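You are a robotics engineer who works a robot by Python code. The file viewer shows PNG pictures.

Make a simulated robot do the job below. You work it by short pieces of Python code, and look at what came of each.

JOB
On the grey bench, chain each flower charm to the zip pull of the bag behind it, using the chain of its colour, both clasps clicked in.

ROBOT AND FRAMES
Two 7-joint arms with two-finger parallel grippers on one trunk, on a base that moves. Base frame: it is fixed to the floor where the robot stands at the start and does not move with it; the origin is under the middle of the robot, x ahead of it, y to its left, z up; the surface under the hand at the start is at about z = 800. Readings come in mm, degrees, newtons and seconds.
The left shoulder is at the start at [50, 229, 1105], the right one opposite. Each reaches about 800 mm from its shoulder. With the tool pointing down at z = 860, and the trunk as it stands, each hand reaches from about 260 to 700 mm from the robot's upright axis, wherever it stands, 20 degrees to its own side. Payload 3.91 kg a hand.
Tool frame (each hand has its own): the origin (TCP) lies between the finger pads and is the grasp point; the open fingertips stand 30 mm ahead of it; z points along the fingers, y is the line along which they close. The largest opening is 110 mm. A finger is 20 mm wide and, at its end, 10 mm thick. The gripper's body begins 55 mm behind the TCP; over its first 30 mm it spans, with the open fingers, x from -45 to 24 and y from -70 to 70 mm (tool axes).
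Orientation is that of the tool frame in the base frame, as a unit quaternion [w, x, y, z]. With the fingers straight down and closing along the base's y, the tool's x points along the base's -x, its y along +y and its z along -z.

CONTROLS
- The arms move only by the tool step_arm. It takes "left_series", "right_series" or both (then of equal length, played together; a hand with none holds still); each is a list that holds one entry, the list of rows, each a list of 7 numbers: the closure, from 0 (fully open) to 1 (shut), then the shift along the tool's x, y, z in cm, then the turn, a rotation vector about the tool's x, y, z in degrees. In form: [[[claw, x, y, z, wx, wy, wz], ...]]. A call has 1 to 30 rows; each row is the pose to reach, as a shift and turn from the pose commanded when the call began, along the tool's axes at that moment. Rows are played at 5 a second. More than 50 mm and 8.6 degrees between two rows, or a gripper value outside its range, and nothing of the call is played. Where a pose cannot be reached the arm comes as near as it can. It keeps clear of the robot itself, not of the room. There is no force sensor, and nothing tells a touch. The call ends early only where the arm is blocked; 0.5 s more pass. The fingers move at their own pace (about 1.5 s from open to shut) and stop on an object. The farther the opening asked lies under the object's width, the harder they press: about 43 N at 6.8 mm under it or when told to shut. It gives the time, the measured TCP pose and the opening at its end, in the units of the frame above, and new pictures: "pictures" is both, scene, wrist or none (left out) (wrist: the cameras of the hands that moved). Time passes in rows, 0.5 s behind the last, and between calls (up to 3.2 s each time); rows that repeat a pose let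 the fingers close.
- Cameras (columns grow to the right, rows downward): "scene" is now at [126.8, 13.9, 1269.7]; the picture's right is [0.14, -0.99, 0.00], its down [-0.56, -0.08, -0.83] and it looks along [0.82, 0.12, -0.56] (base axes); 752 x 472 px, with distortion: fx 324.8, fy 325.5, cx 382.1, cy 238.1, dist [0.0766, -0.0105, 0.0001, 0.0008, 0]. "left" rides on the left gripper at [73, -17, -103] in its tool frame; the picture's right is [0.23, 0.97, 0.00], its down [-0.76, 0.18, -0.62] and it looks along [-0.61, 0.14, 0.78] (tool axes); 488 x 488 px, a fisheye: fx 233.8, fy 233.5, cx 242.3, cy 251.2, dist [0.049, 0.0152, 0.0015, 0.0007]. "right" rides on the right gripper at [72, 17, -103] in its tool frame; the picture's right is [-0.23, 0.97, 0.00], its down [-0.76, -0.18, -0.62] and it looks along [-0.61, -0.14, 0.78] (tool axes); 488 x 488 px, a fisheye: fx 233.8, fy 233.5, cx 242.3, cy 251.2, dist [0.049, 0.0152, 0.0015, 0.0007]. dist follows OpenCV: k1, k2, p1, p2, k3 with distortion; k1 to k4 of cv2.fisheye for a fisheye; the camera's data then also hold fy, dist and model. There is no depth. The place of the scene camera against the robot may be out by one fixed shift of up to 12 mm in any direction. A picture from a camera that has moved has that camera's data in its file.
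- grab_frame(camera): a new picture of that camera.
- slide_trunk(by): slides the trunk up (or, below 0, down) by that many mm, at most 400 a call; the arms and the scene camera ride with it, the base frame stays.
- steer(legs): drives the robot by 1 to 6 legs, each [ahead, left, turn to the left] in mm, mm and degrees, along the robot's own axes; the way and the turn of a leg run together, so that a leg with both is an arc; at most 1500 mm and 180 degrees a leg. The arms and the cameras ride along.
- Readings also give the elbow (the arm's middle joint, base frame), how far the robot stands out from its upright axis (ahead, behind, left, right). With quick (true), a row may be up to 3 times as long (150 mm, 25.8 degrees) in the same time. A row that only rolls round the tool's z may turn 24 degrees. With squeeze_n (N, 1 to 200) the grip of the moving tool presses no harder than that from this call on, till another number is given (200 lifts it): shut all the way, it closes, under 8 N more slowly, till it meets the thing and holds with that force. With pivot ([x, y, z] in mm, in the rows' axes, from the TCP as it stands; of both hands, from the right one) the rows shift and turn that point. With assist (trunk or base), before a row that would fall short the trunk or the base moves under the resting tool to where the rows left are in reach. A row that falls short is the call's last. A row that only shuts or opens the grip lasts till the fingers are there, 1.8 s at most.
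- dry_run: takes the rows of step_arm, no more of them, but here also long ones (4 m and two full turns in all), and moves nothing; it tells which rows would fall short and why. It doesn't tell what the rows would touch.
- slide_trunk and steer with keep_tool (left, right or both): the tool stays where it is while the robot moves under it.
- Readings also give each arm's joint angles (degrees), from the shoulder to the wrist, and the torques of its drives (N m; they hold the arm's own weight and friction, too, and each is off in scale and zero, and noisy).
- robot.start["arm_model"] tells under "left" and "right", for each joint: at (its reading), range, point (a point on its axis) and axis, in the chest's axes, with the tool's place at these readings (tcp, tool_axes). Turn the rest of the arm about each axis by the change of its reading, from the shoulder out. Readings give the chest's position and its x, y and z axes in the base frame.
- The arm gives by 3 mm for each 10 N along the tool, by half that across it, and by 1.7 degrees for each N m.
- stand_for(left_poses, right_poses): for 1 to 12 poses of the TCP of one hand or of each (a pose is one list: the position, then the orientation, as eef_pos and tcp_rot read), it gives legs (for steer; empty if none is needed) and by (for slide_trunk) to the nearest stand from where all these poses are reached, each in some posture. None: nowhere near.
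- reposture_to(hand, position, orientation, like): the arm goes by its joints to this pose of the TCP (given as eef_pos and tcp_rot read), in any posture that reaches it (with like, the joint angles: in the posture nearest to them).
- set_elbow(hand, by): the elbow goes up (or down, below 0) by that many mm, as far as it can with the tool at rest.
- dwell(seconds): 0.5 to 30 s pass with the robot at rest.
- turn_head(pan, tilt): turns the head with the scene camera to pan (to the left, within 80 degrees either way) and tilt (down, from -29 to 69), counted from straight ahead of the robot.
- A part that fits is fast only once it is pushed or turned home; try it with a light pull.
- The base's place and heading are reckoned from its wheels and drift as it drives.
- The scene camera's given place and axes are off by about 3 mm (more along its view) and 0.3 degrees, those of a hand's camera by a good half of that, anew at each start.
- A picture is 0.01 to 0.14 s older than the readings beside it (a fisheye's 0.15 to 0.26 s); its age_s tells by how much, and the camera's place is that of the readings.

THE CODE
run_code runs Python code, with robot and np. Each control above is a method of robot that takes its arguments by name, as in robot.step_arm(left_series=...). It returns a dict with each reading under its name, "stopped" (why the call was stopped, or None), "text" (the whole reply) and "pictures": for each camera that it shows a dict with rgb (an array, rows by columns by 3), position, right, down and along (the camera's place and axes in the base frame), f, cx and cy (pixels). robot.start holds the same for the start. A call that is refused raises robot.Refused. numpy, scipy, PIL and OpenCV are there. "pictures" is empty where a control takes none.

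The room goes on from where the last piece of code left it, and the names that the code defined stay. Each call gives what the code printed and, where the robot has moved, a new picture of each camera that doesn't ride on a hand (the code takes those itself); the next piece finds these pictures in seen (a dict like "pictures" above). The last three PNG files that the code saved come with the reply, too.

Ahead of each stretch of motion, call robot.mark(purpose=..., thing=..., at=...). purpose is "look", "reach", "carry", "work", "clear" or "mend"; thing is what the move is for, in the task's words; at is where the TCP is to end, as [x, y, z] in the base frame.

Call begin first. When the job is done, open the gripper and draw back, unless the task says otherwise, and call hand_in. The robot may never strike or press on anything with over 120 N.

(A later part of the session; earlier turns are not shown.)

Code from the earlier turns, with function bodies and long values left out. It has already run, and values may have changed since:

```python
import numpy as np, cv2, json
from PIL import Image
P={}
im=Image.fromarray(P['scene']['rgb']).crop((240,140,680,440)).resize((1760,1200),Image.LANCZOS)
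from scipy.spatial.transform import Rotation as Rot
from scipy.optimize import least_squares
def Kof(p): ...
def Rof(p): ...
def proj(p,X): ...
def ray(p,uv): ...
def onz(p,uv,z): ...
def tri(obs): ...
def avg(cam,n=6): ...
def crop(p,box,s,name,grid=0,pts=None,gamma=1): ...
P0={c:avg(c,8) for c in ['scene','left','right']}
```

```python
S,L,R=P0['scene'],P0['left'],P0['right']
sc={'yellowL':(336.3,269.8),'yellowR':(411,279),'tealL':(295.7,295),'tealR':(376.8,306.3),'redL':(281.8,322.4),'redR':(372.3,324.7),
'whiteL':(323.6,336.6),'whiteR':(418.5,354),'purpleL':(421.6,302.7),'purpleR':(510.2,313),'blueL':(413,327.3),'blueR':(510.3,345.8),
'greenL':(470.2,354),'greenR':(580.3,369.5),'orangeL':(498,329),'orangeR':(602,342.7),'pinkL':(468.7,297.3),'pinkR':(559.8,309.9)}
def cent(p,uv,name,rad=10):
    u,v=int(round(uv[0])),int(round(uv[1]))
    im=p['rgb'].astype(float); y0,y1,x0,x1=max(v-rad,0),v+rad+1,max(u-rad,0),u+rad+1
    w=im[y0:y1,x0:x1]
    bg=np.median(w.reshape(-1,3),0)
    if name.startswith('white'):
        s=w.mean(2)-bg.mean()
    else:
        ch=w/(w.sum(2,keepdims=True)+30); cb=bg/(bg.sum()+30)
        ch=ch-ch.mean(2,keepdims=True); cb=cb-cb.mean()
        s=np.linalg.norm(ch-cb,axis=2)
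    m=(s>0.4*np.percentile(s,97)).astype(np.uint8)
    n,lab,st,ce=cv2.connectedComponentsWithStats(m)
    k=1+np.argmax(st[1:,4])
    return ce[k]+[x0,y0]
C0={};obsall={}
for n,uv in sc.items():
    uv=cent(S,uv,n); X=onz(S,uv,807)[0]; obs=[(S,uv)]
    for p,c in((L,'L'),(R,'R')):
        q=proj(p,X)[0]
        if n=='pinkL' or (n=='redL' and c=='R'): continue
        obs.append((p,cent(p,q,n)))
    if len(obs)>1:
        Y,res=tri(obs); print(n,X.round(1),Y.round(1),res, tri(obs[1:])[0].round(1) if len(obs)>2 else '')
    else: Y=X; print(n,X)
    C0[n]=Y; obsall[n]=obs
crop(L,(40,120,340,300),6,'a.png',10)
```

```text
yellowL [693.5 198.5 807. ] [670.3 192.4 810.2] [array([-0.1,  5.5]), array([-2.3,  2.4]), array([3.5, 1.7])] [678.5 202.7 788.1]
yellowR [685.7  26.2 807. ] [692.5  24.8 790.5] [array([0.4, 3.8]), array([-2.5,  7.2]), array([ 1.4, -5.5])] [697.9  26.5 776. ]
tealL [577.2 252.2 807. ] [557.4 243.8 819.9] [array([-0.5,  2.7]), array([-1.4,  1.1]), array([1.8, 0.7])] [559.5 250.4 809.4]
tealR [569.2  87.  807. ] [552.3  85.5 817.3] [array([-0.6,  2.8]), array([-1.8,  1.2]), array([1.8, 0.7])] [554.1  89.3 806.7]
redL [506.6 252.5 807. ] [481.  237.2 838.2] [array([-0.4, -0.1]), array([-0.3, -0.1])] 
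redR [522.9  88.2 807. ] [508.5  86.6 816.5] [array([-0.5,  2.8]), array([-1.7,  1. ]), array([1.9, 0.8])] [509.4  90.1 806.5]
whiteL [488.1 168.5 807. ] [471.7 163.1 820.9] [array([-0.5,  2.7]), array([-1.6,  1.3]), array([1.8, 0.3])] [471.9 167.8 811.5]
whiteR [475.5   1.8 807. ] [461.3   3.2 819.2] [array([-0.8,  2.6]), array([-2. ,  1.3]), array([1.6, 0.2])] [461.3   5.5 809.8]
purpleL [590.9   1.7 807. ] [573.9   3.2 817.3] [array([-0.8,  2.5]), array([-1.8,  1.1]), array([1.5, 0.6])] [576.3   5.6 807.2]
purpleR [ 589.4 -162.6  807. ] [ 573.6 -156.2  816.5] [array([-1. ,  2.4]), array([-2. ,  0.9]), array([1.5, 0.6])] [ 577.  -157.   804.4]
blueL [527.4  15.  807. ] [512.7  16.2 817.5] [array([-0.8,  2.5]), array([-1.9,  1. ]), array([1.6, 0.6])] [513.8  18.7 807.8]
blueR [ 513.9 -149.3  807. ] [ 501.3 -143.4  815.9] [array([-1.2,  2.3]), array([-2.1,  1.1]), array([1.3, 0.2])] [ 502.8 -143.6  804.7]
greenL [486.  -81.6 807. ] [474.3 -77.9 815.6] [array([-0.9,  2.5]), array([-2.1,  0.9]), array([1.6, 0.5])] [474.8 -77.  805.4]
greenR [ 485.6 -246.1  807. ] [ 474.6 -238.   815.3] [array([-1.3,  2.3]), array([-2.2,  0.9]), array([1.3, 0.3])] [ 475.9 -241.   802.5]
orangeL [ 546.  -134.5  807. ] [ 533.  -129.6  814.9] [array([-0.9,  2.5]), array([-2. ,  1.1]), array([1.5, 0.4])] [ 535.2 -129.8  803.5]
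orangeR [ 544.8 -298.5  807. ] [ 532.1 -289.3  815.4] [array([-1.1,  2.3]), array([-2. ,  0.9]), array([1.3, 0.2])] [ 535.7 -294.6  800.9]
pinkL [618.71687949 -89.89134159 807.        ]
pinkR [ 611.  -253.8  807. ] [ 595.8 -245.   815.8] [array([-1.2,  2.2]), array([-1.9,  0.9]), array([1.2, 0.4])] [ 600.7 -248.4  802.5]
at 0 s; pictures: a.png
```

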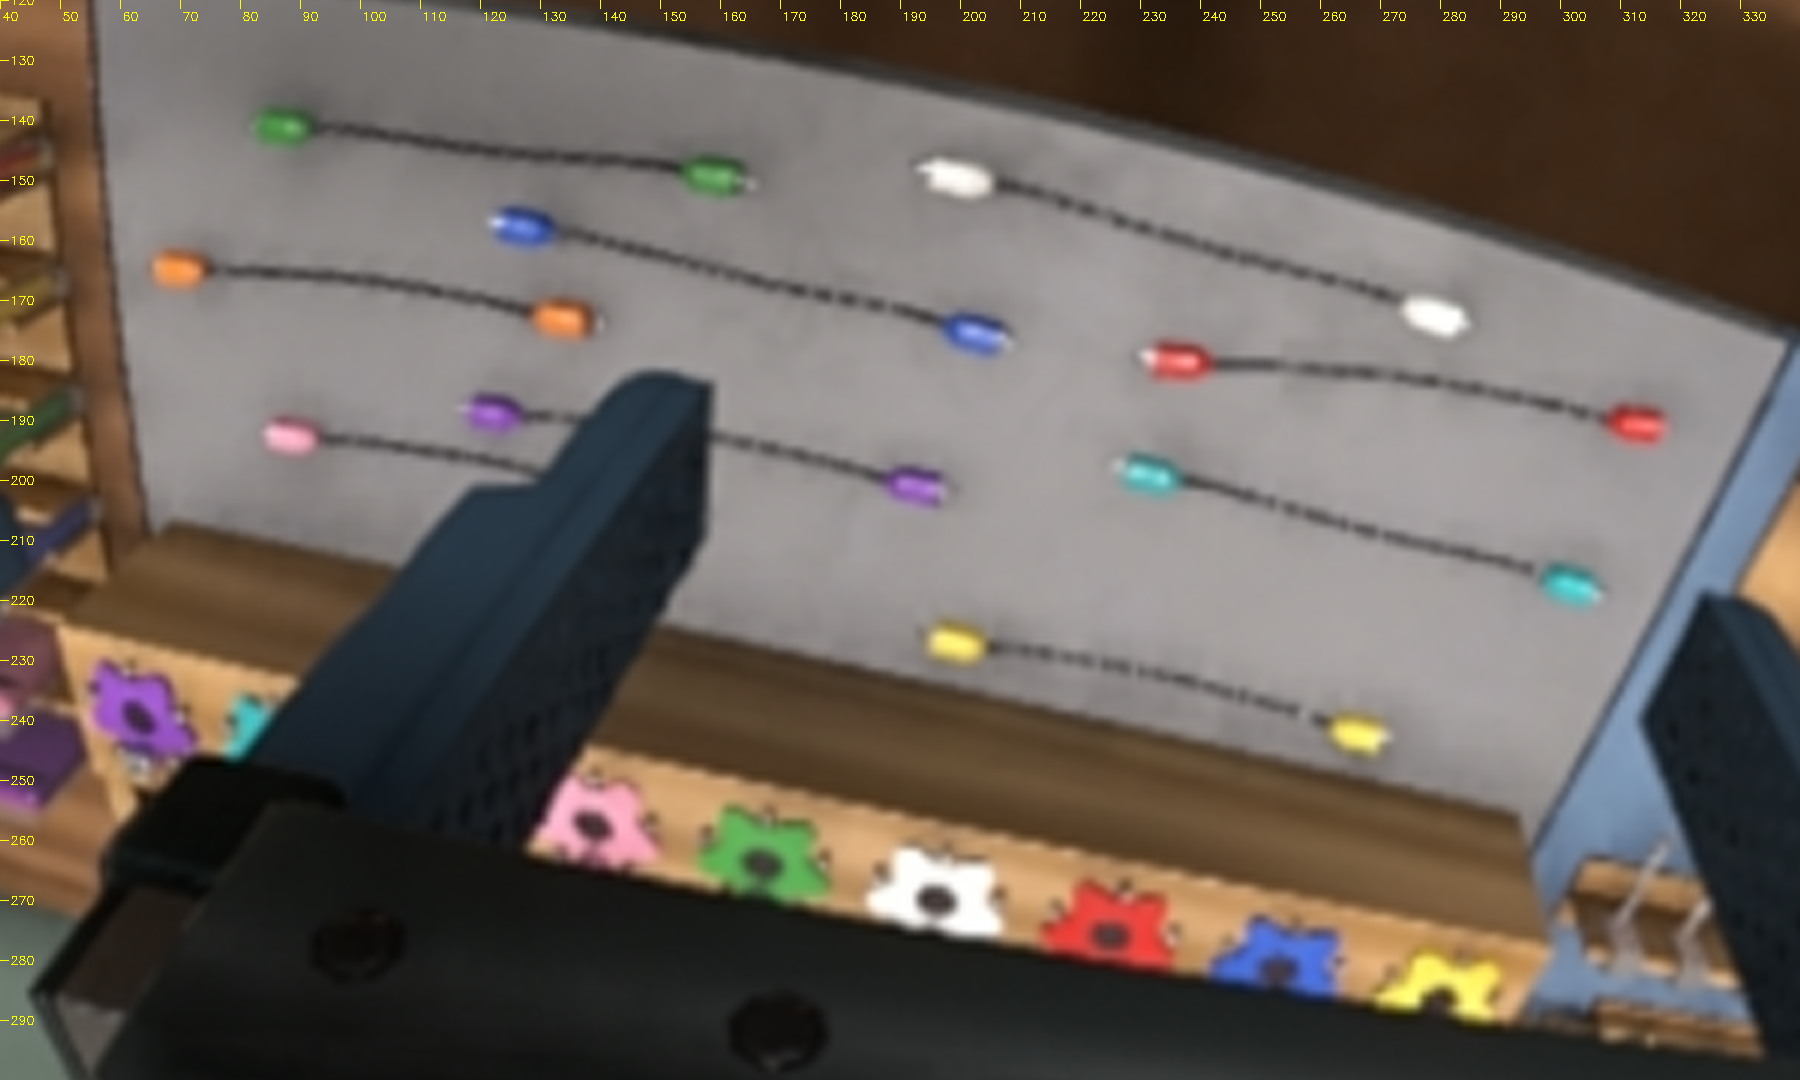

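```python
def adj(p,dt,dr):
    q=dict(p); Rm=Rof(p)@Rot.from_rotvec(np.radians(dr)).as_matrix().T
    q['position']=np.array(p['position'])+dt; q['right'],q['down'],q['along']=Rm; return q
good=[n for n in sc if n not in('yellowL','yellowR','pinkL','redL')]
cols=['yellow','blue','red','white','green','pink','orange','teal','purple']
# dark centres of the charms
cS={'yellow':(320.5,221.3),'blue':(349.5,224.4),'red':(379.1,227.6),'white':(409.5,230.7),'green':(441.2,234.0),'pink':(473.9,237.4),'orange':(508.3,240.9),'teal':(544.1,244.7),'purple':(581.9,248.4)}
cR={'purple':(230.8,271),'teal':(268.5,265.6),'orange':(306.7,260),'pink':(343.6,254.3),'white':(409.1,243.5),'red':(436.6,238.5),'blue':(460.9,234.3),'yellow':(482.5,230.3)}
cL={'purple':(63.1,239.6),'pink':(138.8,257.7),'green':(167.1,263.9),'white':(196.1,270),'red':(224.9,275.8)}
def unpack(x):
    cams=[adj(p,x[6*i:6*i+3],x[6*i+3:6*i+6]) for i,p in enumerate((S,L,R))]
    return cams,x[18],x[19],x[20:20+2*len(good)].reshape(-1,2),x[20+2*len(good):].reshape(-1,2)
def res(x):
    cams,zc,zf,A,B=unpack(x); r=[x[0:3]/7,x[3:6]/.2,x[6:9]/1.1,x[9:12]/.11,x[12:15]/1.1,x[15:18]/.11]
    for n,a in zip(good,A):
        for c,(p,uv) in zip(cams,obsall[n]): r.append((proj(c,[a[0],a[1],zc])[0]-uv)/.3)
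    for n,a in zip(cols,B):
        for c,d in zip(cams,(cS,cL,cR)):
            if n in d: r.append((proj(c,[a[0],a[1],zf])[0]-d[n])/.2)
    return np.concatenate(r)
x0=np.r_[np.zeros(18),806,880,np.array([C0[n][:2] for n in good]).ravel(),np.array([onz(S,cS[n],880)[0][:2] for n in cols]).ravel()]
sol=least_squares(res,x0); cams,zc,zf,A,B=unpack(sol.x)
print(sol.x[:20].round(2), np.sqrt(np.mean(sol.fun**2)))
print(dict(zip(cols,B.round(1).tolist())))
Sc,Lc,Rc=cams
for n in sc: C0[n]=onz(Sc,obsall[n][0][1],zc)[0]; print(n,C0[n].round(1))
sS={'yellow':(322.6,213.8),'blue':(351.5,216.8),'red':(380.7,219.7),'white':(410.9,222.7),'green':(442,225.9),'pink':(474.1,229.1),'orange':(507.9,232.5),'teal':(542.9,236),'purple':(579.9,239.5)}
sR={'purple':(233,282),'teal':(270.3,276.5),'orange':(307.9,271),'pink':(344.2,265.4),'red':(436,248.5),'blue':(459.5,243.7)}
for n in sR: print('charm socket',n,tri([(Sc,sS[n]),(Rc,sR[n])]))
zS={'yellow':(328,184.3),'blue':(356.1,186.5),'red':(384.9,189),'white':(414.6,191.5),'green':(445.3,194),'pink':(477,196.5),'orange':(509.8,199.3),'teal':(544.2,202)}
zR={'red':(441.7,284.7),'blue':(466,278.3)}
for n in zR: print('zip socket',n,tri([(Sc,zS[n]),(Rc,zR[n])]))
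print('block front top right',tri([(Sc,(608.5,263.3)),(Rc,(206.5,258)),(Lc,(50,224))]))
print('block front bottom right',tri([(Sc,(591.3,296.5)),(Rc,(211.7,231)),(Lc,(68,207))]))
print('block front top left',tri([(Sc,(300,229.5)),(Lc,(298.5,277.5))]))
print('block front bottom left',tri([(Sc,(304.7,260)),(Lc,(293,255.5)),(Rc,(472,195.3))]))
print('bench front',onz(Sc,[(247,345),(664,418)],800))
```

```text
[-3.0300e+00  3.7300e+00 -5.2000e+00 -4.2000e-01  3.5000e-01  1.2000e-01
 -1.0000e-02 -4.9000e-01  1.2400e+00 -1.8000e-01 -6.0000e-02 -6.0000e-02
  9.0000e-02  4.0000e-01 -1.1100e+00 -1.7000e-01 -1.2000e-01  2.0000e-02
  8.0823e+02  8.9037e+02] 0.6612569811960962
{'yellow': [705.4, 235.1], 'blue': [703.0, 169.7], 'red': [700.1, 104.5], 'white': [698.1, 39.6], 'green': [695.7, -26.0], 'pink': [693.2, -91.4], 'orange': [690.5, -157.2], 'teal': [687.8, -222.7], 'purple': [685.6, -288.2]}
yellowL [673.6 195.7 808.2]
yellowR [668.   27.5 808.2]
tealL [560.4 248.  808.2]
tealR [554.   86.8 808.2]
redL [491.7 248.4 808.2]
redR [508.9  87.9 808.2]
whiteL [474.4 166.4 808.2]
whiteR [463.3   3.2 808.2]
purpleL [576.    3.4 808.2]
purpleR [ 576.  -158.2  808.2]
blueL [513.9  16.3 808.2]
blueR [ 502.1 -145.5  808.2]
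greenL [474.3 -78.8 808.2]
greenR [ 475.1 -241.1  808.2]
orangeL [ 533.4 -130.7  808.2]
orangeR [ 533.6 -292.7  808.2]
pinkL [604.  -86.5 808.2]
pinkR [ 598.1 -248.1  808.2]
charm socket purple (array([ 706.36499961, -289.60025822,  896.97374974]), [array([0.1, 0.1]), array([0.1, 0.1])])
charm socket teal (array([ 707.1644224 , -223.21949345,  897.74445718]), [array([0.1, 0.1]), array([0.1, 0.1])])
charm socket orange (array([ 708.90542506, -157.66574309,  898.49594209]), [array([0. , 0.1]), array([0. , 0.1])])
charm socket pink (array([712.20935059, -92.02088875, 898.1514503 ]), [array([0. , 0.1]), array([0.1, 0.1])])
charm socket red (array([718.4954367 , 103.82319717, 898.55367504]), [array([0.1, 0.3]), array([0.2, 0.3])])
charm socket blue (array([722.35438106, 169.13047489, 897.09012858]), [array([0.1, 0.5]), array([0.3, 0.4])])
zip socket red (array([767.5010396 , 102.05432768, 948.16870171]), [array([0. , 0.1]), array([0.1, 0.1])])
zip socket blue (array([769.06311857, 166.80345143, 948.48386079]), [array([0. , 0.1]), array([0.1, 0.1])])
block front top right (array([ 652.38968618, -322.14646498,  884.50782811]), [array([-0.2,  0.4]), array([ 0.1, -0. ]), array([-0.3,  0.2])])
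block front bottom right (array([ 651.41499292, -321.87712848,  804.04647871]), [array([ 0.4, -0.3]), array([-0.1, -0. ]), array([ 0.3, -0.1])])
block front top left (array([669.20592376, 268.18302982, 889.33436489]), [array([0., 0.]), array([0., 0.])])
block front bottom left (array([672.37300814, 270.29400127, 805.68571201]), [array([-0. , -0.2]), array([ 0.1, -0.1]), array([-0.1, -0. ])])
bench front [[ 445.00528906  290.41253113  800.        ]
 [ 424.74569566 -328.63767199  800.        ]]
at 0 s; pictures: none, as the robot has not moved
```

```python
for n in ('yellowL','yellowR'): C0[n]=onz(Sc,sc[n],zc)[0]; print(n,C0[n].round(1))
def q2R(q): return Rot.from_quat([q[1],q[2],q[3],q[0]]).as_matrix()
def R2q(M):
    q=Rot.from_matrix(M).as_quat(); return [q[3],q[0],q[1],q[2]]
def unit(v): v=np.array(v,float); return v/np.linalg.norm(v)
def toolR(d,u,th):
    "d: pin direction, u: the side of the clasp that faces the hand camera, th: angle between fingers and pin"
    d=unit(d); u=unit(np.array(u,float)-np.dot(u,d)*d); t=np.radians(th)
    z=np.cos(t)*d-np.sin(t)*u; x=np.sin(t)*d+np.cos(t)*u
    return np.c_[x,np.cross(z,x),z]
def gpt(th,delta=3,dep=6):
    t=np.radians(th); return np.array([-10,0,30.])+dep*np.array([np.cos(t),0,-np.sin(t)])+delta*np.array([np.sin(t),0,np.cos(t)])
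def az(a): return np.array([np.cos(np.radians(a)),np.sin(np.radians(a)),0])
DOWN=np.array([0,0,-1.]);UP=-DOWN
AM=robot.start['arm_model']
def fk(h,q,chest=np.array([0,0,1105.])):
    m=AM[h]; Rm=np.eye(3); t=np.zeros(3); pts=[]
    for i in range(7):
        p=np.array(m['point'][i]); pts.append(Rm@p+t+chest)
        Ri=Rot.from_rotvec(unit(m['axis'][i])*np.radians(q[i]-m['at'][i])).as_matrix()
        t=t+Rm@(p-Ri@p); Rm=Rm@Ri
    return Rm@np.array(m['tcp'])+t+chest, Rm@np.array(m['tool_axes']).T, np.array(pts)
def ik(h,X,Rt,q0,chest):
    lo,hi=np.array(AM[h]['range']).T; mid=(lo+hi)/2; hw=(hi-lo)/2
    def f(q):
        p,M,_=fk(h,q,chest)
        return np.r_[p-X,200*Rot.from_matrix(M@Rt.T).as_rotvec(),.6*((q-mid)/hw)**3]
    s=least_squares(f,np.clip(q0,lo+1,hi-1),bounds=(lo,hi)); return s.x,np.linalg.norm(s.fun[:6])
csock={n:np.array([714+.036*(y+26),y,898]) for n,y in zip(cols,234.5-65.45*np.arange(9))}
zsock={n:v+[48,-1.8,50] for n,v in csock.items()}
for bx,cz in((0,1105),(90,1105),(90,1180)):
  print('base',bx,cz); ch=np.array([bx,0,cz])
  h='right'
  for n in ['green','pink','purple','teal','white']:
    th=50; Rt=toolR([0,1,0],UP,th); q,e=ik(h,C0[n+'L']-Rt@gpt(th),Rt,np.array(AM[h]['at'])+[0,0,0,0,0,-30,90],ch); print(n,'pick',q.round(),round(e,1))
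    for nm,X,th in(('charm',csock[n]+[0,0,10],50),('foot',csock[n]+[-60,0,-80],40),('zip',zsock[n]+[0,0,20],40)):
        Rt=toolR(DOWN,-az(15),th); q,e=ik(h,X-Rt@gpt(th),Rt,q,ch); print('   ',nm,q.round(),round(e,1))
```

```text
yellowL [646.1 190.1 808.2]
yellowR [640.6  28.  808.2]
base 0 1105
green pick [ 63.  44. -76.  95. -80.  58. -50.] 0.0
    charm [  91.   15. -104.   68. -127.   43. -120.] 0.0
    foot [  84.   17. -104.   75. -128.   48. -117.] 0.0
    zip [  94.   -0.  -93.   32.  -99.   54. -158.] 0.0
pink pick [ 72.  24. -78.  51. -67.  68. -74.] 0.0
    charm [  91.   25. -103.   74. -126.   41. -124.] 0.0
    foot [  84.   27. -103.   81. -128.   46. -122.] 0.0
    zip [  94.   12.  -94.   44.  -99.   53. -158.] 0.0
purple pick [ 71.  19. -79.  59. -74.  61. -61.] 0.0
    charm [  90.   49. -101.   76. -105.   31. -157.] 0.0
    foot [  83.   52. -101.   83. -112.   35. -151.] 0.0
    zip [  96.   35.  -97.   54.  -90.   49. -172.] 12.6
teal pick [ 75. -23. -90.  20. -66.  52. -60.] 15.0
    charm [  91.   42. -102.   78. -116.   34. -142.] 0.0
    foot [  83.   45. -101.   85. -121.   39. -138.] 0.0
    zip [  93.   28.  -90.   51.  -95.   53. -171.] 0.0
white pick [ 70.   6. -86.  73. -91.  50. -30.] 0.0
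    charm [  90.    4. -104.   58. -125.   44. -119.] 0.0
    foot [  84.    5. -105.   65. -126.   50. -116.] 0.0
    zip [  92.  -18.  -83.    8. -105.   52. -167.] 7.3
base 90 1105
green pick [ 55.  53. -73. 116. -90.  55. -38.] 0.0
    charm [  91.   24. -102.   94. -139.   56. -104.] 0.0
    foot [  83.   24. -104.   99. -139.   60. -102.] 0.0
    zip [  99.   17.  -99.   74. -110.   58. -130.] 0.0
pink pick [ 66.  40. -76.  84. -75.  61. -57.] 0.0
    charm [  88.   36.  -98.  100. -140.   54. -111.] 0.0
    foot [  80.   36. -100.  105. -141.   58. -109.] 0.0
    zip [  99.   28.  -98.   80. -109.   57. -134.] 0.0
purple pick [ 66.  31. -79.  89. -85.  56. -42.] 0.0
    charm [  85.   64.  -94.  101. -123.   38. -141.] 0.0
    foot [  73.   66.  -92.  106. -128.   42. -139.] 0.0
    zip [  94.   52.  -91.   82. -100.   54. -161.] 0.0
teal pick [ 72. -10. -88.  57. -89.  49. -31.] 0.0
    charm [  84.   56.  -93.  103. -132.   44. -129.] 0.0
    foot [  73.   58.  -92.  108. -135.   49. -128.] 0.0
    zip [  96.   45.  -95.   84. -104.   54. -150.] 0.0
white pick [  68.   11.  -89.   95. -107.   49.   -8.] 0.0
    charm [  93.   13. -105.   86. -137.   56. -100.] 0.0
    foot [  85.   12. -107.   90. -137.   60.  -98.] 0.0
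    zip [  99.    6.  -99.   64. -109.   59. -128.] 0.0
base 90 1180
green pick [ 45.  50. -73. 108. -95.  50. -45.] 0.0
    charm [  82.   23. -103.   90. -150.   52. -101.] 0.0
    foot [  74.   22. -105.   91. -149.   55. -100.] 0.0
    zip [  92.   17. -102.   74. -117.   52. -125.] 0.0
pink pick [ 57.  36. -75.  76. -78.  57. -65.] 0.0
    charm [  77.   34.  -97.   95. -151.   50. -109.] 0.0
    foot [  69.   34.  -99.   97. -151.   53. -108.] 0.0
    zip [  92.   27. -101.   80. -117.   50. -129.] 0.0
purple pick [ 58.  28. -79.  81. -87.  52. -50.] 0.0
    charm [  73.   61.  -92.   97. -135.   31. -135.] 0.0
    foot [  62.   62.  -90.   99. -138.   34. -134.] 0.0
    zip [  88.   52.  -96.   82. -104.   45. -158.] 0.0
teal pick [ 63. -14. -87.  46. -89.  45. -42.] 0.0
    charm [  70.   54.  -88.   99. -143.   39. -126.] 0.0
    foot [  61.   54.  -89.  101. -145.   43. -125.] 0.0
    zip [  90.   45.  -99.   84. -110.   46. -146.] 0.0
white pick [  58.    9.  -89.   87. -112.   45.  -15.] 0.0
    charm [  84.   11. -107.   81. -147.   53.  -96.] 0.0
    foot [  76.   10. -109.   83. -145.   56.  -96.] 0.0
    zip [  91.    6. -102.   64. -117.   53. -124.] 0.0
at 0 s; pictures: none, as the robot has not moved
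```

```python
robot.mark(purpose='reach',thing='chains and bags on the grey bench',at=[582,-247,1080])
r=robot.steer(legs=[[90,-25,0]])
print(r['text'])
last=r
P1={c:avg(c,6) for c in ['scene','left','right']}
def camtool(p,r,h):
    M=q2R(r[h+'_tcp_rot']); return M.T@(p['position']-np.array(r[h+'_eef_pos'])), Rof(p)@M
for h in('left','right'):
    print(camtool(P0[h],robot.start,h)); print(camtool(P1[h],r,h))
print({k:v for k,v in P1['scene'].items() if k!='rgb'})
Image.fromarray(P1['left']['rgb']).save('l.png');Image.fromarray(P1['right']['rgb']).save('r.png')
```

```text
time_s: 1.4
left_eef_pos: [496.0, 51.3, 1156.5]
left_tcp_rot: [0.0, 0.001, 1.0, 0.001]
left_width: 109.9
left_joint angles: [116.1, 24.5, -79.5, 90.4, -64.6, 109.9, -107.2]
left_joint torques: [11.06, 1.21, 6.31, -3.03, 0.1, 0.01, 0.01]
left_elbow: [397.3, 312.5, 1238.4]
right_eef_pos: [579.0, -248.2, 1078.9]
right_tcp_rot: [0.0, 0.002, 1.0, 0.0]
right_width: 109.9
right_joint angles: [99.7, 40.4, -74.1, 86.5, -83.4, 112.4, -131.5]
right_joint torques: [14.67, -0.51, 4.92, -0.31, -0.11, 0.16, -0.12]
right_elbow: [380.1, -441.8, 1152.9]
trunk travel left (down, up): [-325.0, 178.0]
robot x, y, heading: [86.3, -24.4, -0.0]
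stands out: [541.0, 295.0, 404.0, 485.0]
chest position: [87.9, -24.9, 1104.3]
chest axes: [[1.0, -0.0036, -0.0003], [0.0036, 1.0, 0.0001], [0.0003, -0.0001, 1.0]]
head pan, tilt: [8.1, 34.1]
(array([  72.83346173,  -16.76173308, -103.66653827]), array([[ 0.22614266,  0.97409304, -0.0015006 ],
       [-0.76266198,  0.17609867, -0.62236321],
       [-0.60597541,  0.14188732,  0.78272715]]))
(array([  70.86466407,  -17.63592933, -102.93533593]), array([[ 0.22847034,  0.97354868,  0.00206757],
       [-0.76161444,  0.18005612, -0.62251364],
       [-0.60641961,  0.14065121,  0.78260622]]))
(array([  73.46625303,   16.94696625, -104.6       ]), array([[-2.30404808e-01,  9.73094740e-01,  5.01079048e-04],
       [-7.61447286e-01, -1.79971246e-01, -6.22742629e-01],
       [-6.05897397e-01, -1.43864441e-01,  7.82426589e-01]]))
(array([  71.26823013,   16.91506354, -103.7       ]), array([[-0.22786975,  0.9736906 ,  0.00141197],
       [-0.7613674 , -0.1772761 , -0.62361276],
       [-0.60695557, -0.1431775 ,  0.78173214]]))
{'position': array([ 214.5,  -11.8, 1269.7]), 'right': array([ 1.368e-01, -9.906e-01, -2.000e-04]), 'down': array([-0.556 , -0.0767, -0.8276]), 'along': array([ 0.8198,  0.1133, -0.5613]), 'f': 324.8, 'cx': 382.1, 'cy': 238.1, 'fy': 325.5, 'dist': array([ 0.0766, -0.0105,  0.0001,  0.0008,  0.    ]), 'model': 'radial', 'age_s': 0.024}
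at 1 s; pictures: scene, l.png, r.png
```

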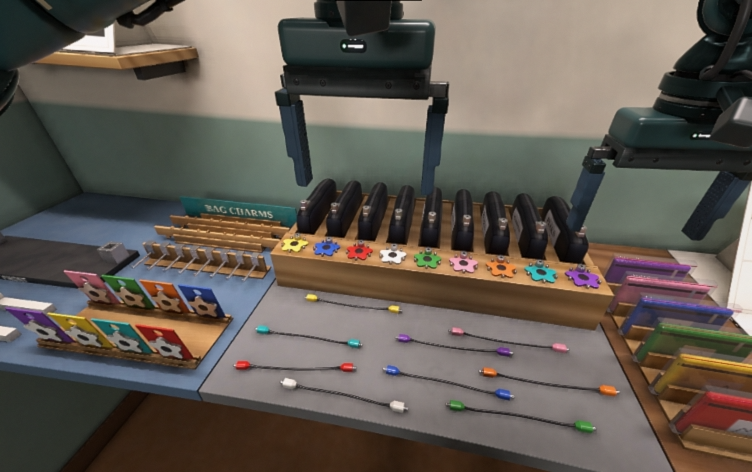

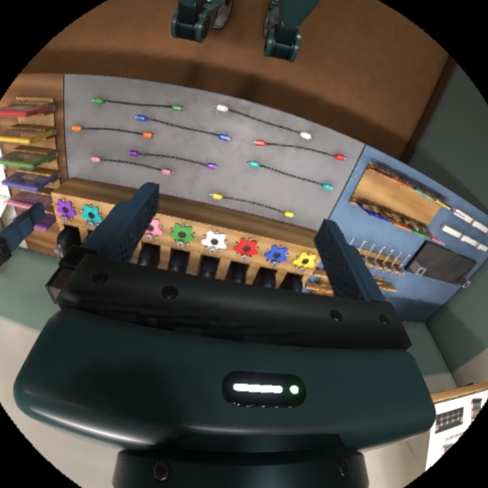

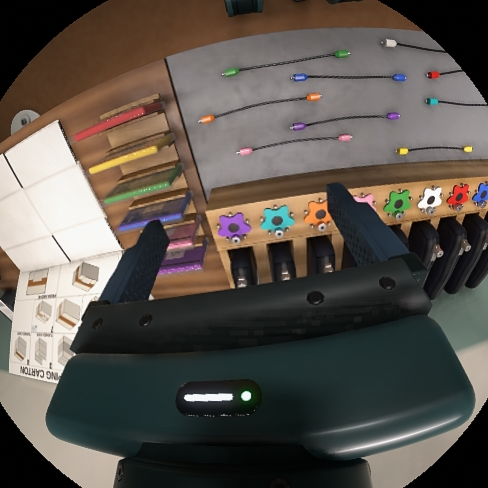

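```python
for c in P1:
    dR=Rot.from_matrix(Rof(P1[c]).T@Rof(P0[c]))
    print(c,P1[c]['position'],P1[c]['position']-P0[c]['position'],np.degrees(dR.as_rotvec()).round(3), P1[c]['position']-dR.apply(P0[c]['position']))
r2=robot.grab_frame(camera='right'); print(r2['text'])
print({k:v for k,v in r2['pictures']['right'].items() if k!='rgb'})
crop(P1['right'],(200,190,400,300),9,'a.png',10,gamma=.7)
crop(P1['scene'],(560,0,752,260),5,'b.png',10,gamma=.6)
crop(P1['scene'],(250,0,480,210),6,'c.png',10,gamma=.6)
```

```text
scene [ 214.5  -11.8 1269.7] [ 87.7 -25.7   0. ] [ 0.005  0.028 -0.206] [ 8.70396656e+01 -2.51437909e+01  6.01509134e-02]
left [ 425.1   33.6 1259.4] [ 88.9 -27.4  -0.2] [ 0.033 -0.057 -0.092] [ 90.06140345 -26.14288983  -0.56965278]
right [ 507.8 -231.  1182.6] [ 88.8 -25.9  -1.8] [-0.065 -0.05  -0.195] [ 90.53156669 -25.83418874  -2.39975293]
taken
{'position': array([ 507.8, -231. , 1182.6]), 'right': array([ 0.2318,  0.9728, -0.0014]), 'down': array([ 0.7607, -0.1803,  0.6236]), 'along': array([ 0.6064, -0.1456, -0.7817]), 'f': 233.8, 'cx': 242.3, 'cy': 251.2, 'fy': 233.5, 'dist': array([0.049 , 0.0152, 0.0015, 0.0007]), 'model': 'fisheye', 'age_s': 0.23}
at 1 s; pictures: a.png, b.png, c.png
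```

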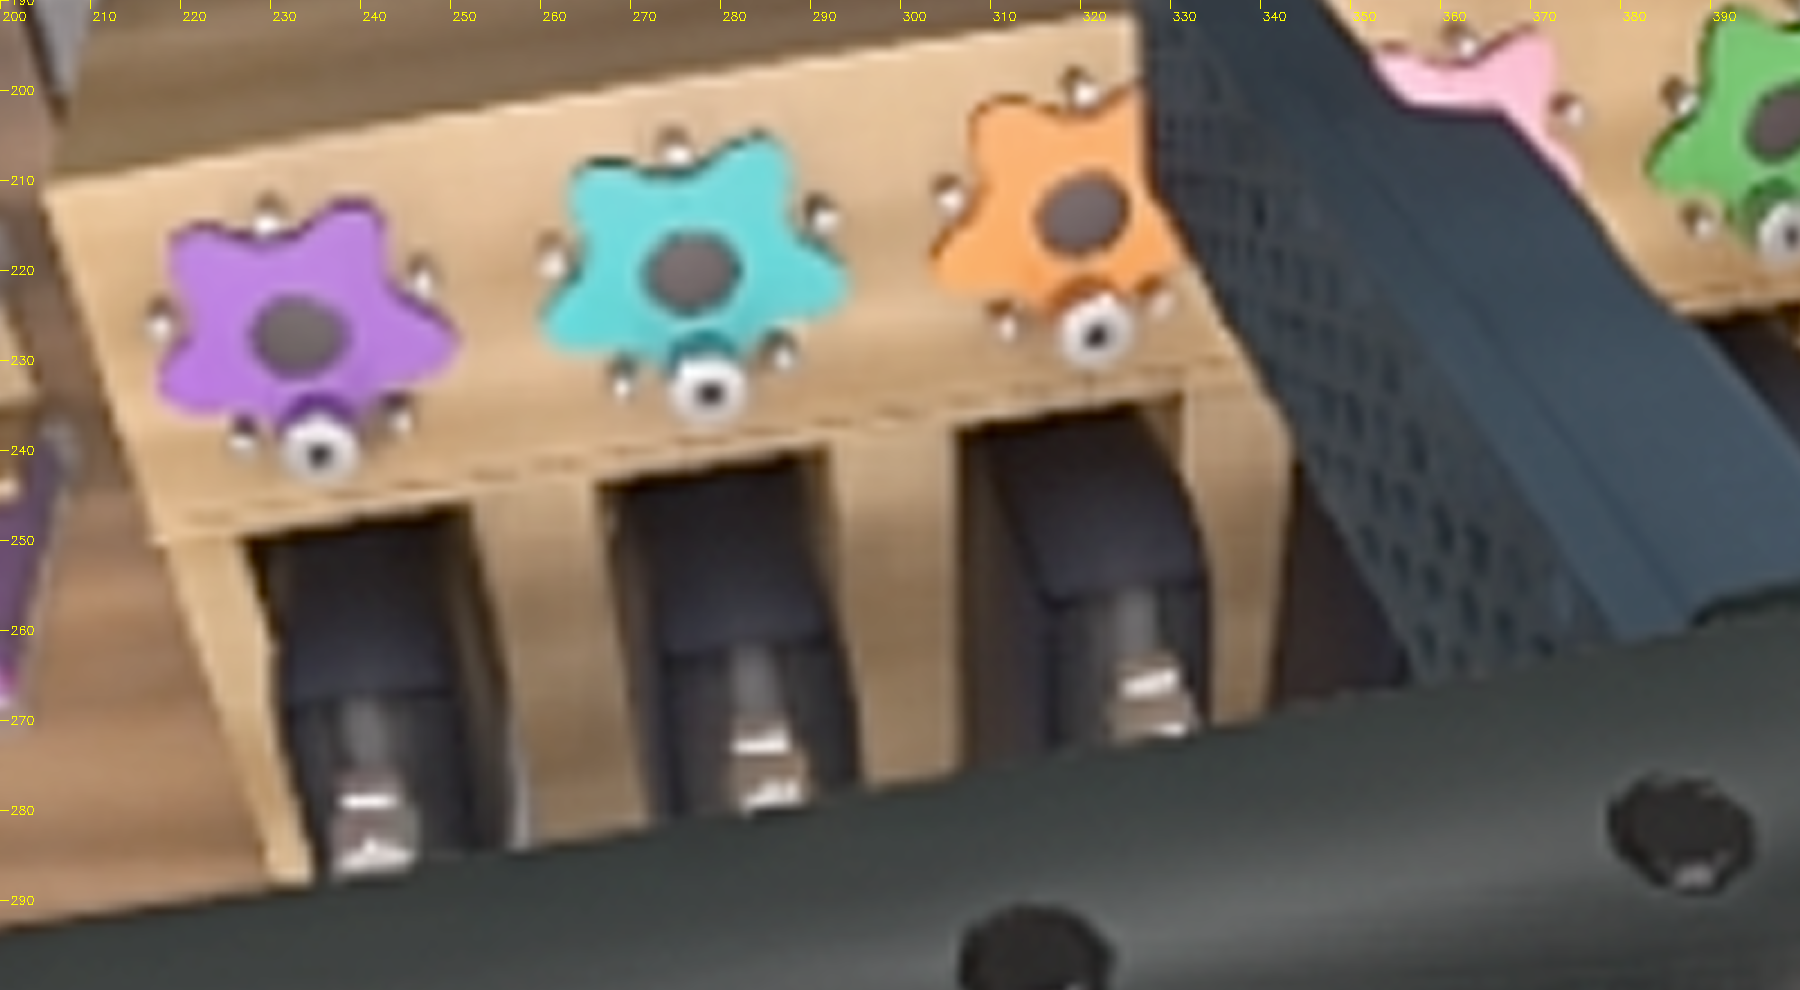

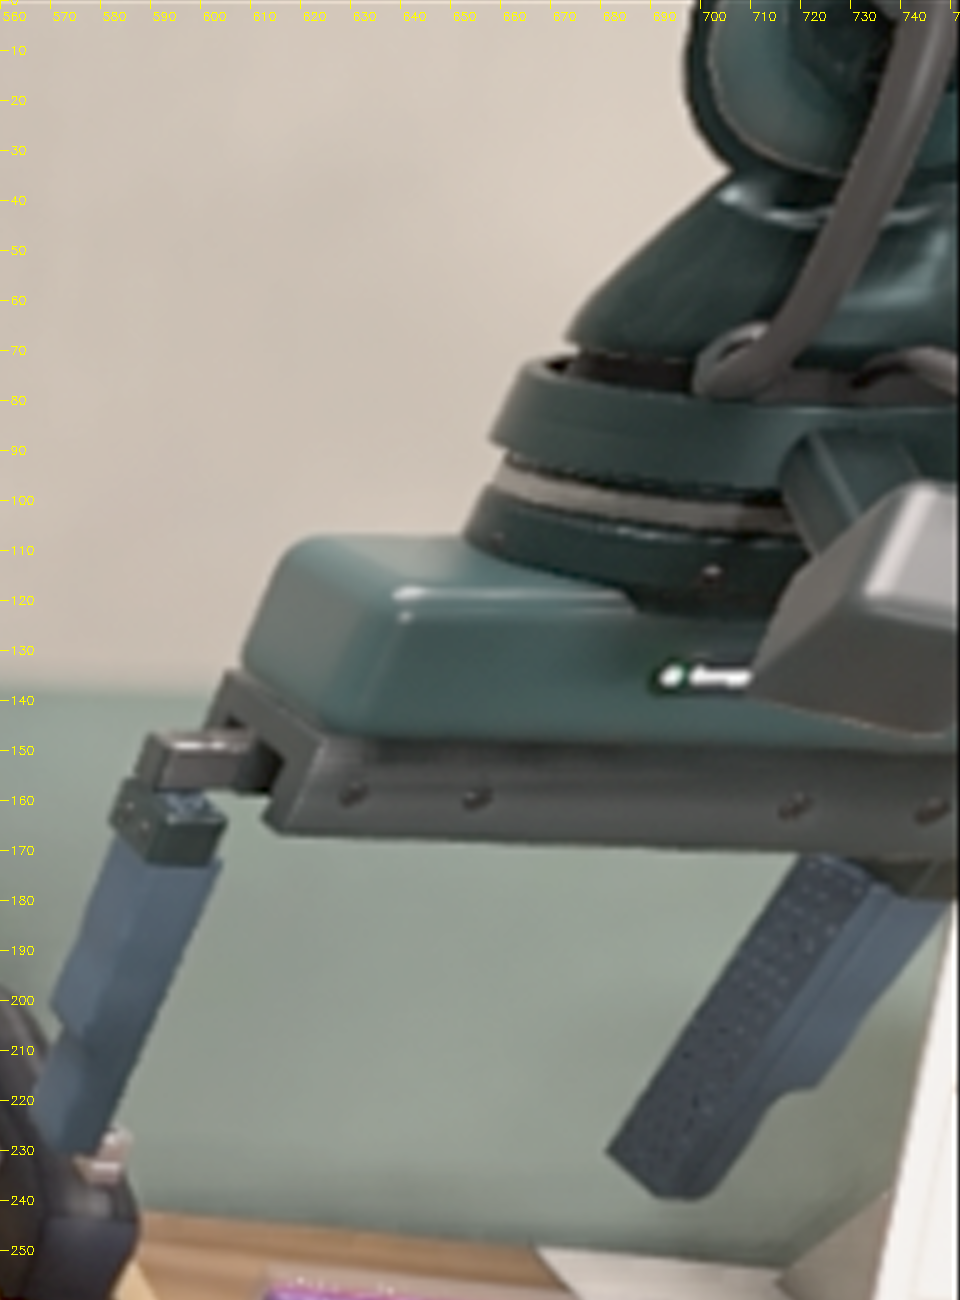

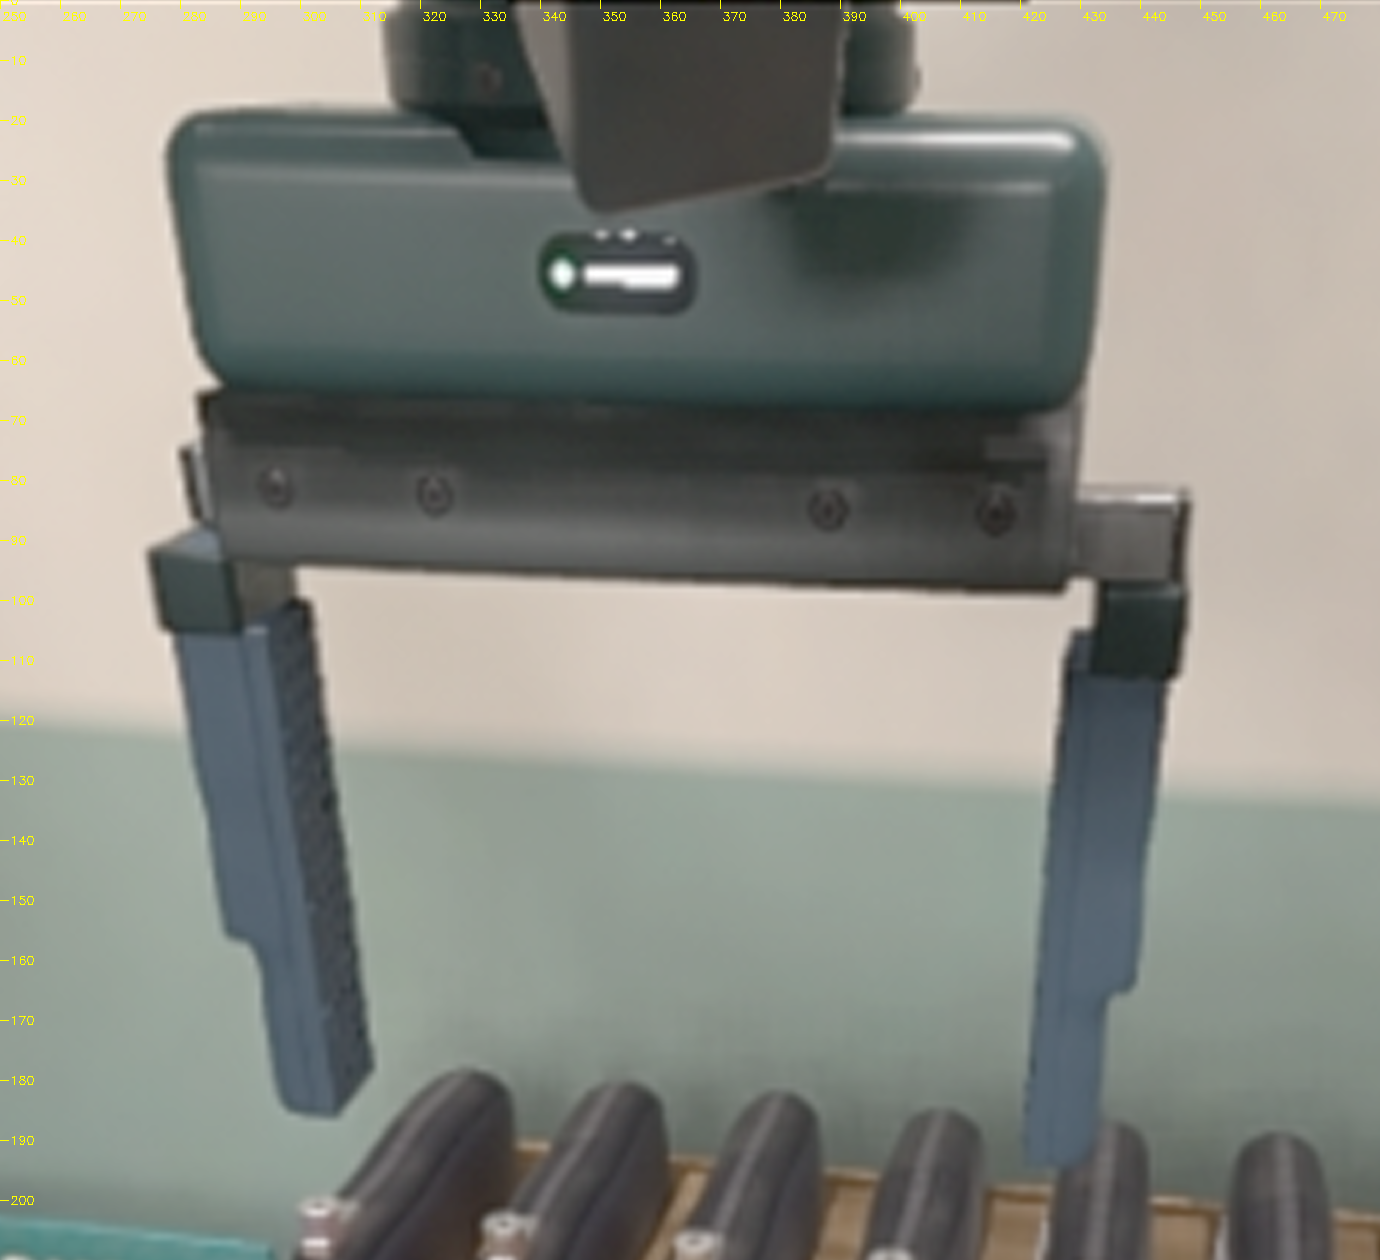

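```python
from scipy.spatial.transform import Slerp
from scipy.interpolate import PchipInterpolator
from scipy.ndimage import gaussian_filter1d, map_coordinates
Rz=Rot.from_euler('z',-0.19,degrees=True).as_matrix()
def orth(M): U,_,Vt=np.linalg.svd(M); return U@Vt
cmd={'right':[np.array([579.2,-248.5,1079.2]),orth(Rz@np.array(AM['right']['tool_axes']).T),0.],
     'left':[np.array([496.8,51.5,1156.3]),orth(Rz@np.array(AM['left']['tool_axes']).T),0.]}
LOG=[]
def clo(w): return float(np.clip(1-w/110.,0,1))
def plan(h,wps,ref=np.zeros(3),v=38,w=8.0,smooth=.06,nmin=2,ease=True):
    "wps: (place of the point ref, R, closure); returns rows as (tcp,R,closure)"
    p0,R0,g0=cmd[h]; ref=np.array(ref,float)
    Xs=[p0+R0@ref]+[np.array(a[0],float) for a in wps]; Rs=[R0]+[a[1] for a in wps]; gs=[g0]+[a[2] for a in wps]
    seg=[max(np.linalg.norm(Xs[i+1]-Xs[i])/v,np.degrees(Rot.from_matrix(Rs[i+1]@Rs[i].T).magnitude())/w,1e-3) for i in range(len(wps))]
    s=np.r_[0,np.cumsum(seg)]; N=400; t=np.linspace(0,s[-1],N)
    X=np.array([np.interp(t,s,np.array(Xs)[:,k]) for k in range(3)]).T
    Q=Slerp(s,Rot.from_matrix(Rs))(np.clip(t,0,s[-1])).as_quat()
    for i in range(1,N):
        if Q[i]@Q[i-1]<0: Q[i]*=-1
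    def sm(A):
        if len(wps)<2 or not smooth: return A
        E=np.r_[2*A[0]-A[:0:-1],A,2*A[-1]-A[-2::-1]]; return gaussian_filter1d(E,smooth*N,axis=0)[N-1:2*N-1]
    X=sm(X);RR=Rot.from_quat(sm(Q)); G=np.interp(t,s,gs); T=X-RR.apply(ref)
    ds=np.maximum(np.linalg.norm(np.diff(T,axis=0),axis=1)/v,np.degrees((RR[1:]*RR[:-1].inv()).magnitude())/w)+1e-9
    a=np.r_[0,np.cumsum(ds)]; n=max(nmin,int(np.ceil(a[-1]+(1.0 if ease else 0))))
    wt=np.ones(n)
    if ease and n>2: wt[0]=.55; wt[-1]=.45
    u=np.cumsum(wt)/wt.sum()*a[-1]; idx=np.interp(u,a,np.arange(N))
    sl=Slerp(np.arange(N),RR)
    return [(np.array([np.interp(i,np.arange(N),T[:,k]) for k in range(3)]),sl(min(i,N-1)).as_matrix(),float(np.interp(i,np.arange(N),G))) for i in idx]
def rows(h,pl):
    p0,R0,_=cmd[h]
    return [[float(g)]+(R0.T@(p-p0)/10).tolist()+np.degrees(Rot.from_matrix(R0.T@M).as_rotvec()).tolist() for p,M,g in pl]
def report(r,h):
    p=np.array(r[h+'_eef_pos']); M=q2R(r[h+'_tcp_rot'])
    print(h,'t',r['time_s'],'stop',r['stopped'],'tcp',p,'err',(p-cmd[h][0]).round(1),'rot',np.degrees(Rot.from_matrix(M@cmd[h][1].T).as_rotvec()).round(2),'w',r[h+'_width'],'q',r[h+'_joint angles'],'chest z',r['chest position'][2])
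def play(pls,**kw):
    global last
    n=max(len(v) for v in pls.values())
    pls={h:v+[v[-1]]*(n-len(v)) for h,v in pls.items()}
    for i in range(0,n,30):
        r=robot.step_arm(**{h+'_series':[rows(h,v[i:i+30])] for h,v in pls.items()},**kw); last=r
        for h,v in pls.items():
            e=v[i:i+30][-1]; cmd[h]=[e[0].copy(),e[1].copy(),e[2]]; report(r,h)
            LOG.append((h,e[0].copy(),e[1].copy(),r))
        if r['stopped']: print(r['text']); break
    return r
def dry(h,pl):
    r=robot.dry_run(**{h+'_series':[rows(h,pl[:30])]}); print(len(pl),'rows:',r['text'][:600])
Sd=adj(P1['scene'],sol.x[0:3],sol.x[3:6])
def rect(p,c,z,half=(25,25),s=10,ex=(0,-1,0),ey=(-1,0,0)):
    "picture laid onto a plane through c; right=ex, down=ey"
    u,v=np.meshgrid(np.arange(-half[0],half[0],1/s),np.arange(-half[1],half[1],1/s))
    X=np.array([c[0],c[1],z])+u[...,None]*np.array(ex,float)+v[...,None]*np.array(ey,float)
    uv=proj(p,X.reshape(-1,3)).reshape(u.shape+(2,)).astype(np.float32)
    return cv2.remap(p['rgb'],uv[...,0],uv[...,1],cv2.INTER_CUBIC)
o=rect(P1['right'],(560,-100),807,(220,120),3.5); Image.fromarray(o).save('a.png')
th=50; d=az(88); Rt=toolR(d,UP,th); g=gpt(th,2.5,6)
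pl=plan('right',[(np.array([533,-131,807+50.]),Rt,clo(32))],ref=g); dry('right',pl)
```

```text
14 rows: every row is in reach
at 1 s; pictures: scene, a.png
```

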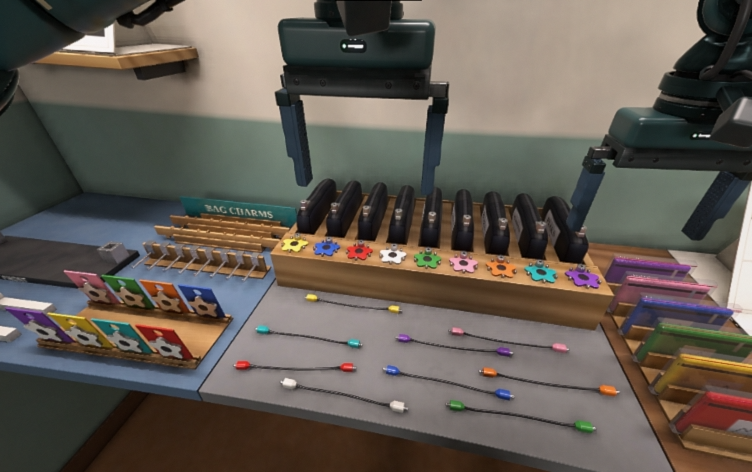

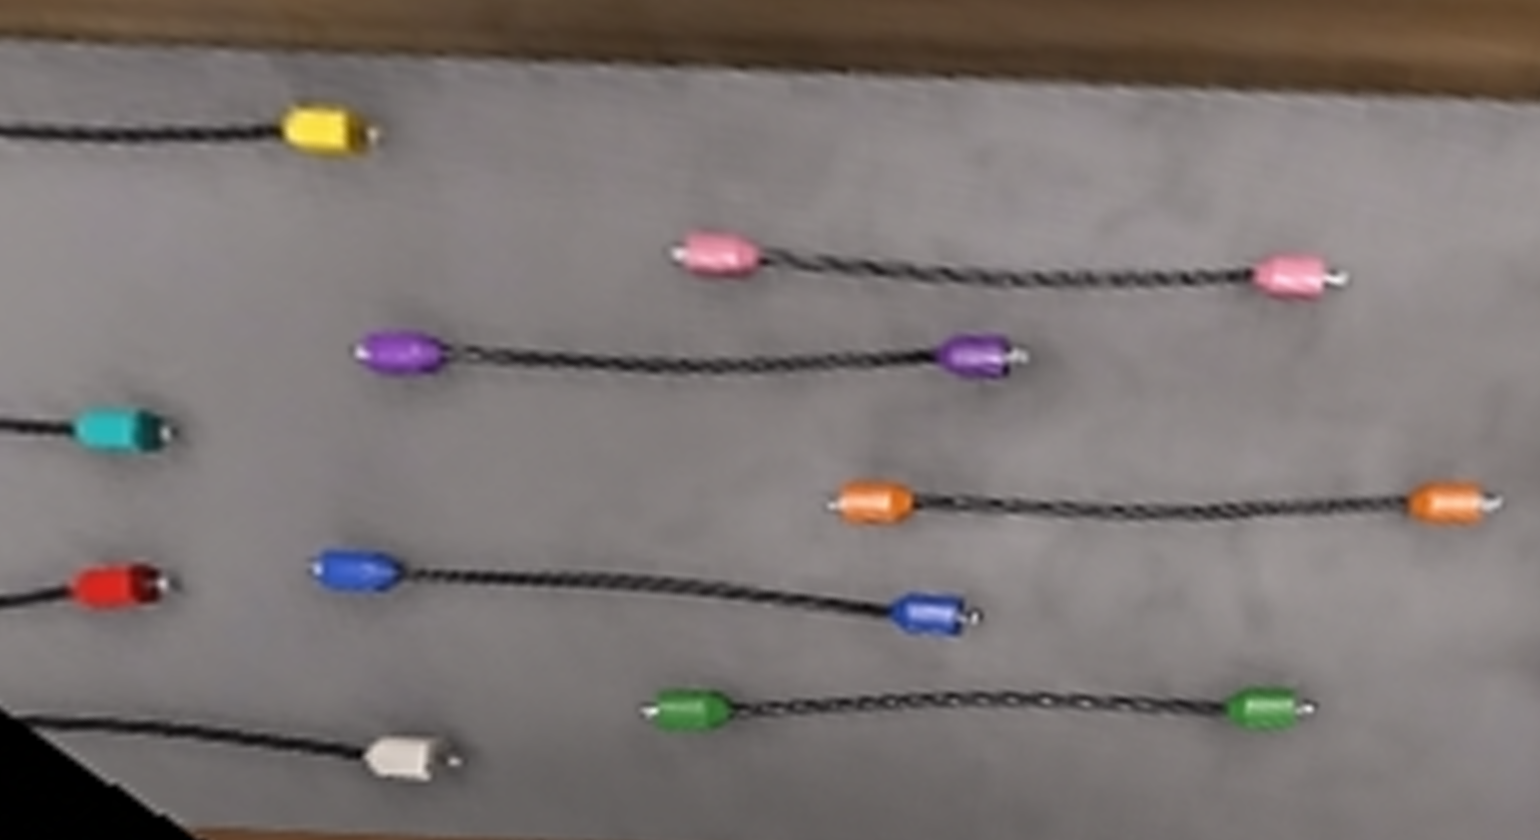

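```python
th=50; Rt=toolR(az(90),UP,th); g=gpt(th,2.5,5)
X=np.array([535,-130,807+35.])
pl=plan('right',[(X,Rt,clo(30))],ref=g)
robot.mark(purpose='reach',thing='orange chain, first clasp',at=(X-Rt@g).tolist())
r=play({'right':pl})
V=[]
def shot(h,n=4):
    p=avg(h,n); p['hand']=h; p['cmd']=(cmd[h][0].copy(),cmd[h][1].copy()); p['read']=(np.array(last[h+'_eef_pos']),q2R(last[h+'_tcp_rot'])); p['q']=last[h+'_joint angles']; p['w']=last[h+'_width']; p['chest']=last['chest position']
    V.append(p); print('view',len(V)-1,'cam in tool(cmd)',(cmd[h][1].T@(p['position']-cmd[h][0])).round(1)); return p
p=shot('right')
Image.fromarray(p['rgb']).resize((976,976),Image.LANCZOS).save('a.png')
uv=proj(p,[535,-130,807])[0]; print(uv)
crop(p,(uv[0]-45,uv[1]-35,uv[0]+45,uv[1]+55),10,'b.png',10,pts=uv)
```

```text
right t 4.7 stop None tcp [ 533.  -143.2  866.4] err [-2.   0.9 -0. ] rot [0.02 0.12 0.13] w 29.9 q [73.0, 52.0, -85.5, 103.6, -72.7, 54.5, -49.5] chest z 1107.1
view 0 cam in tool(cmd) [  72.8   16.9 -101.7]
[250.42340718 228.40871436]
at 5 s; pictures: scene, a.png, b.png
```

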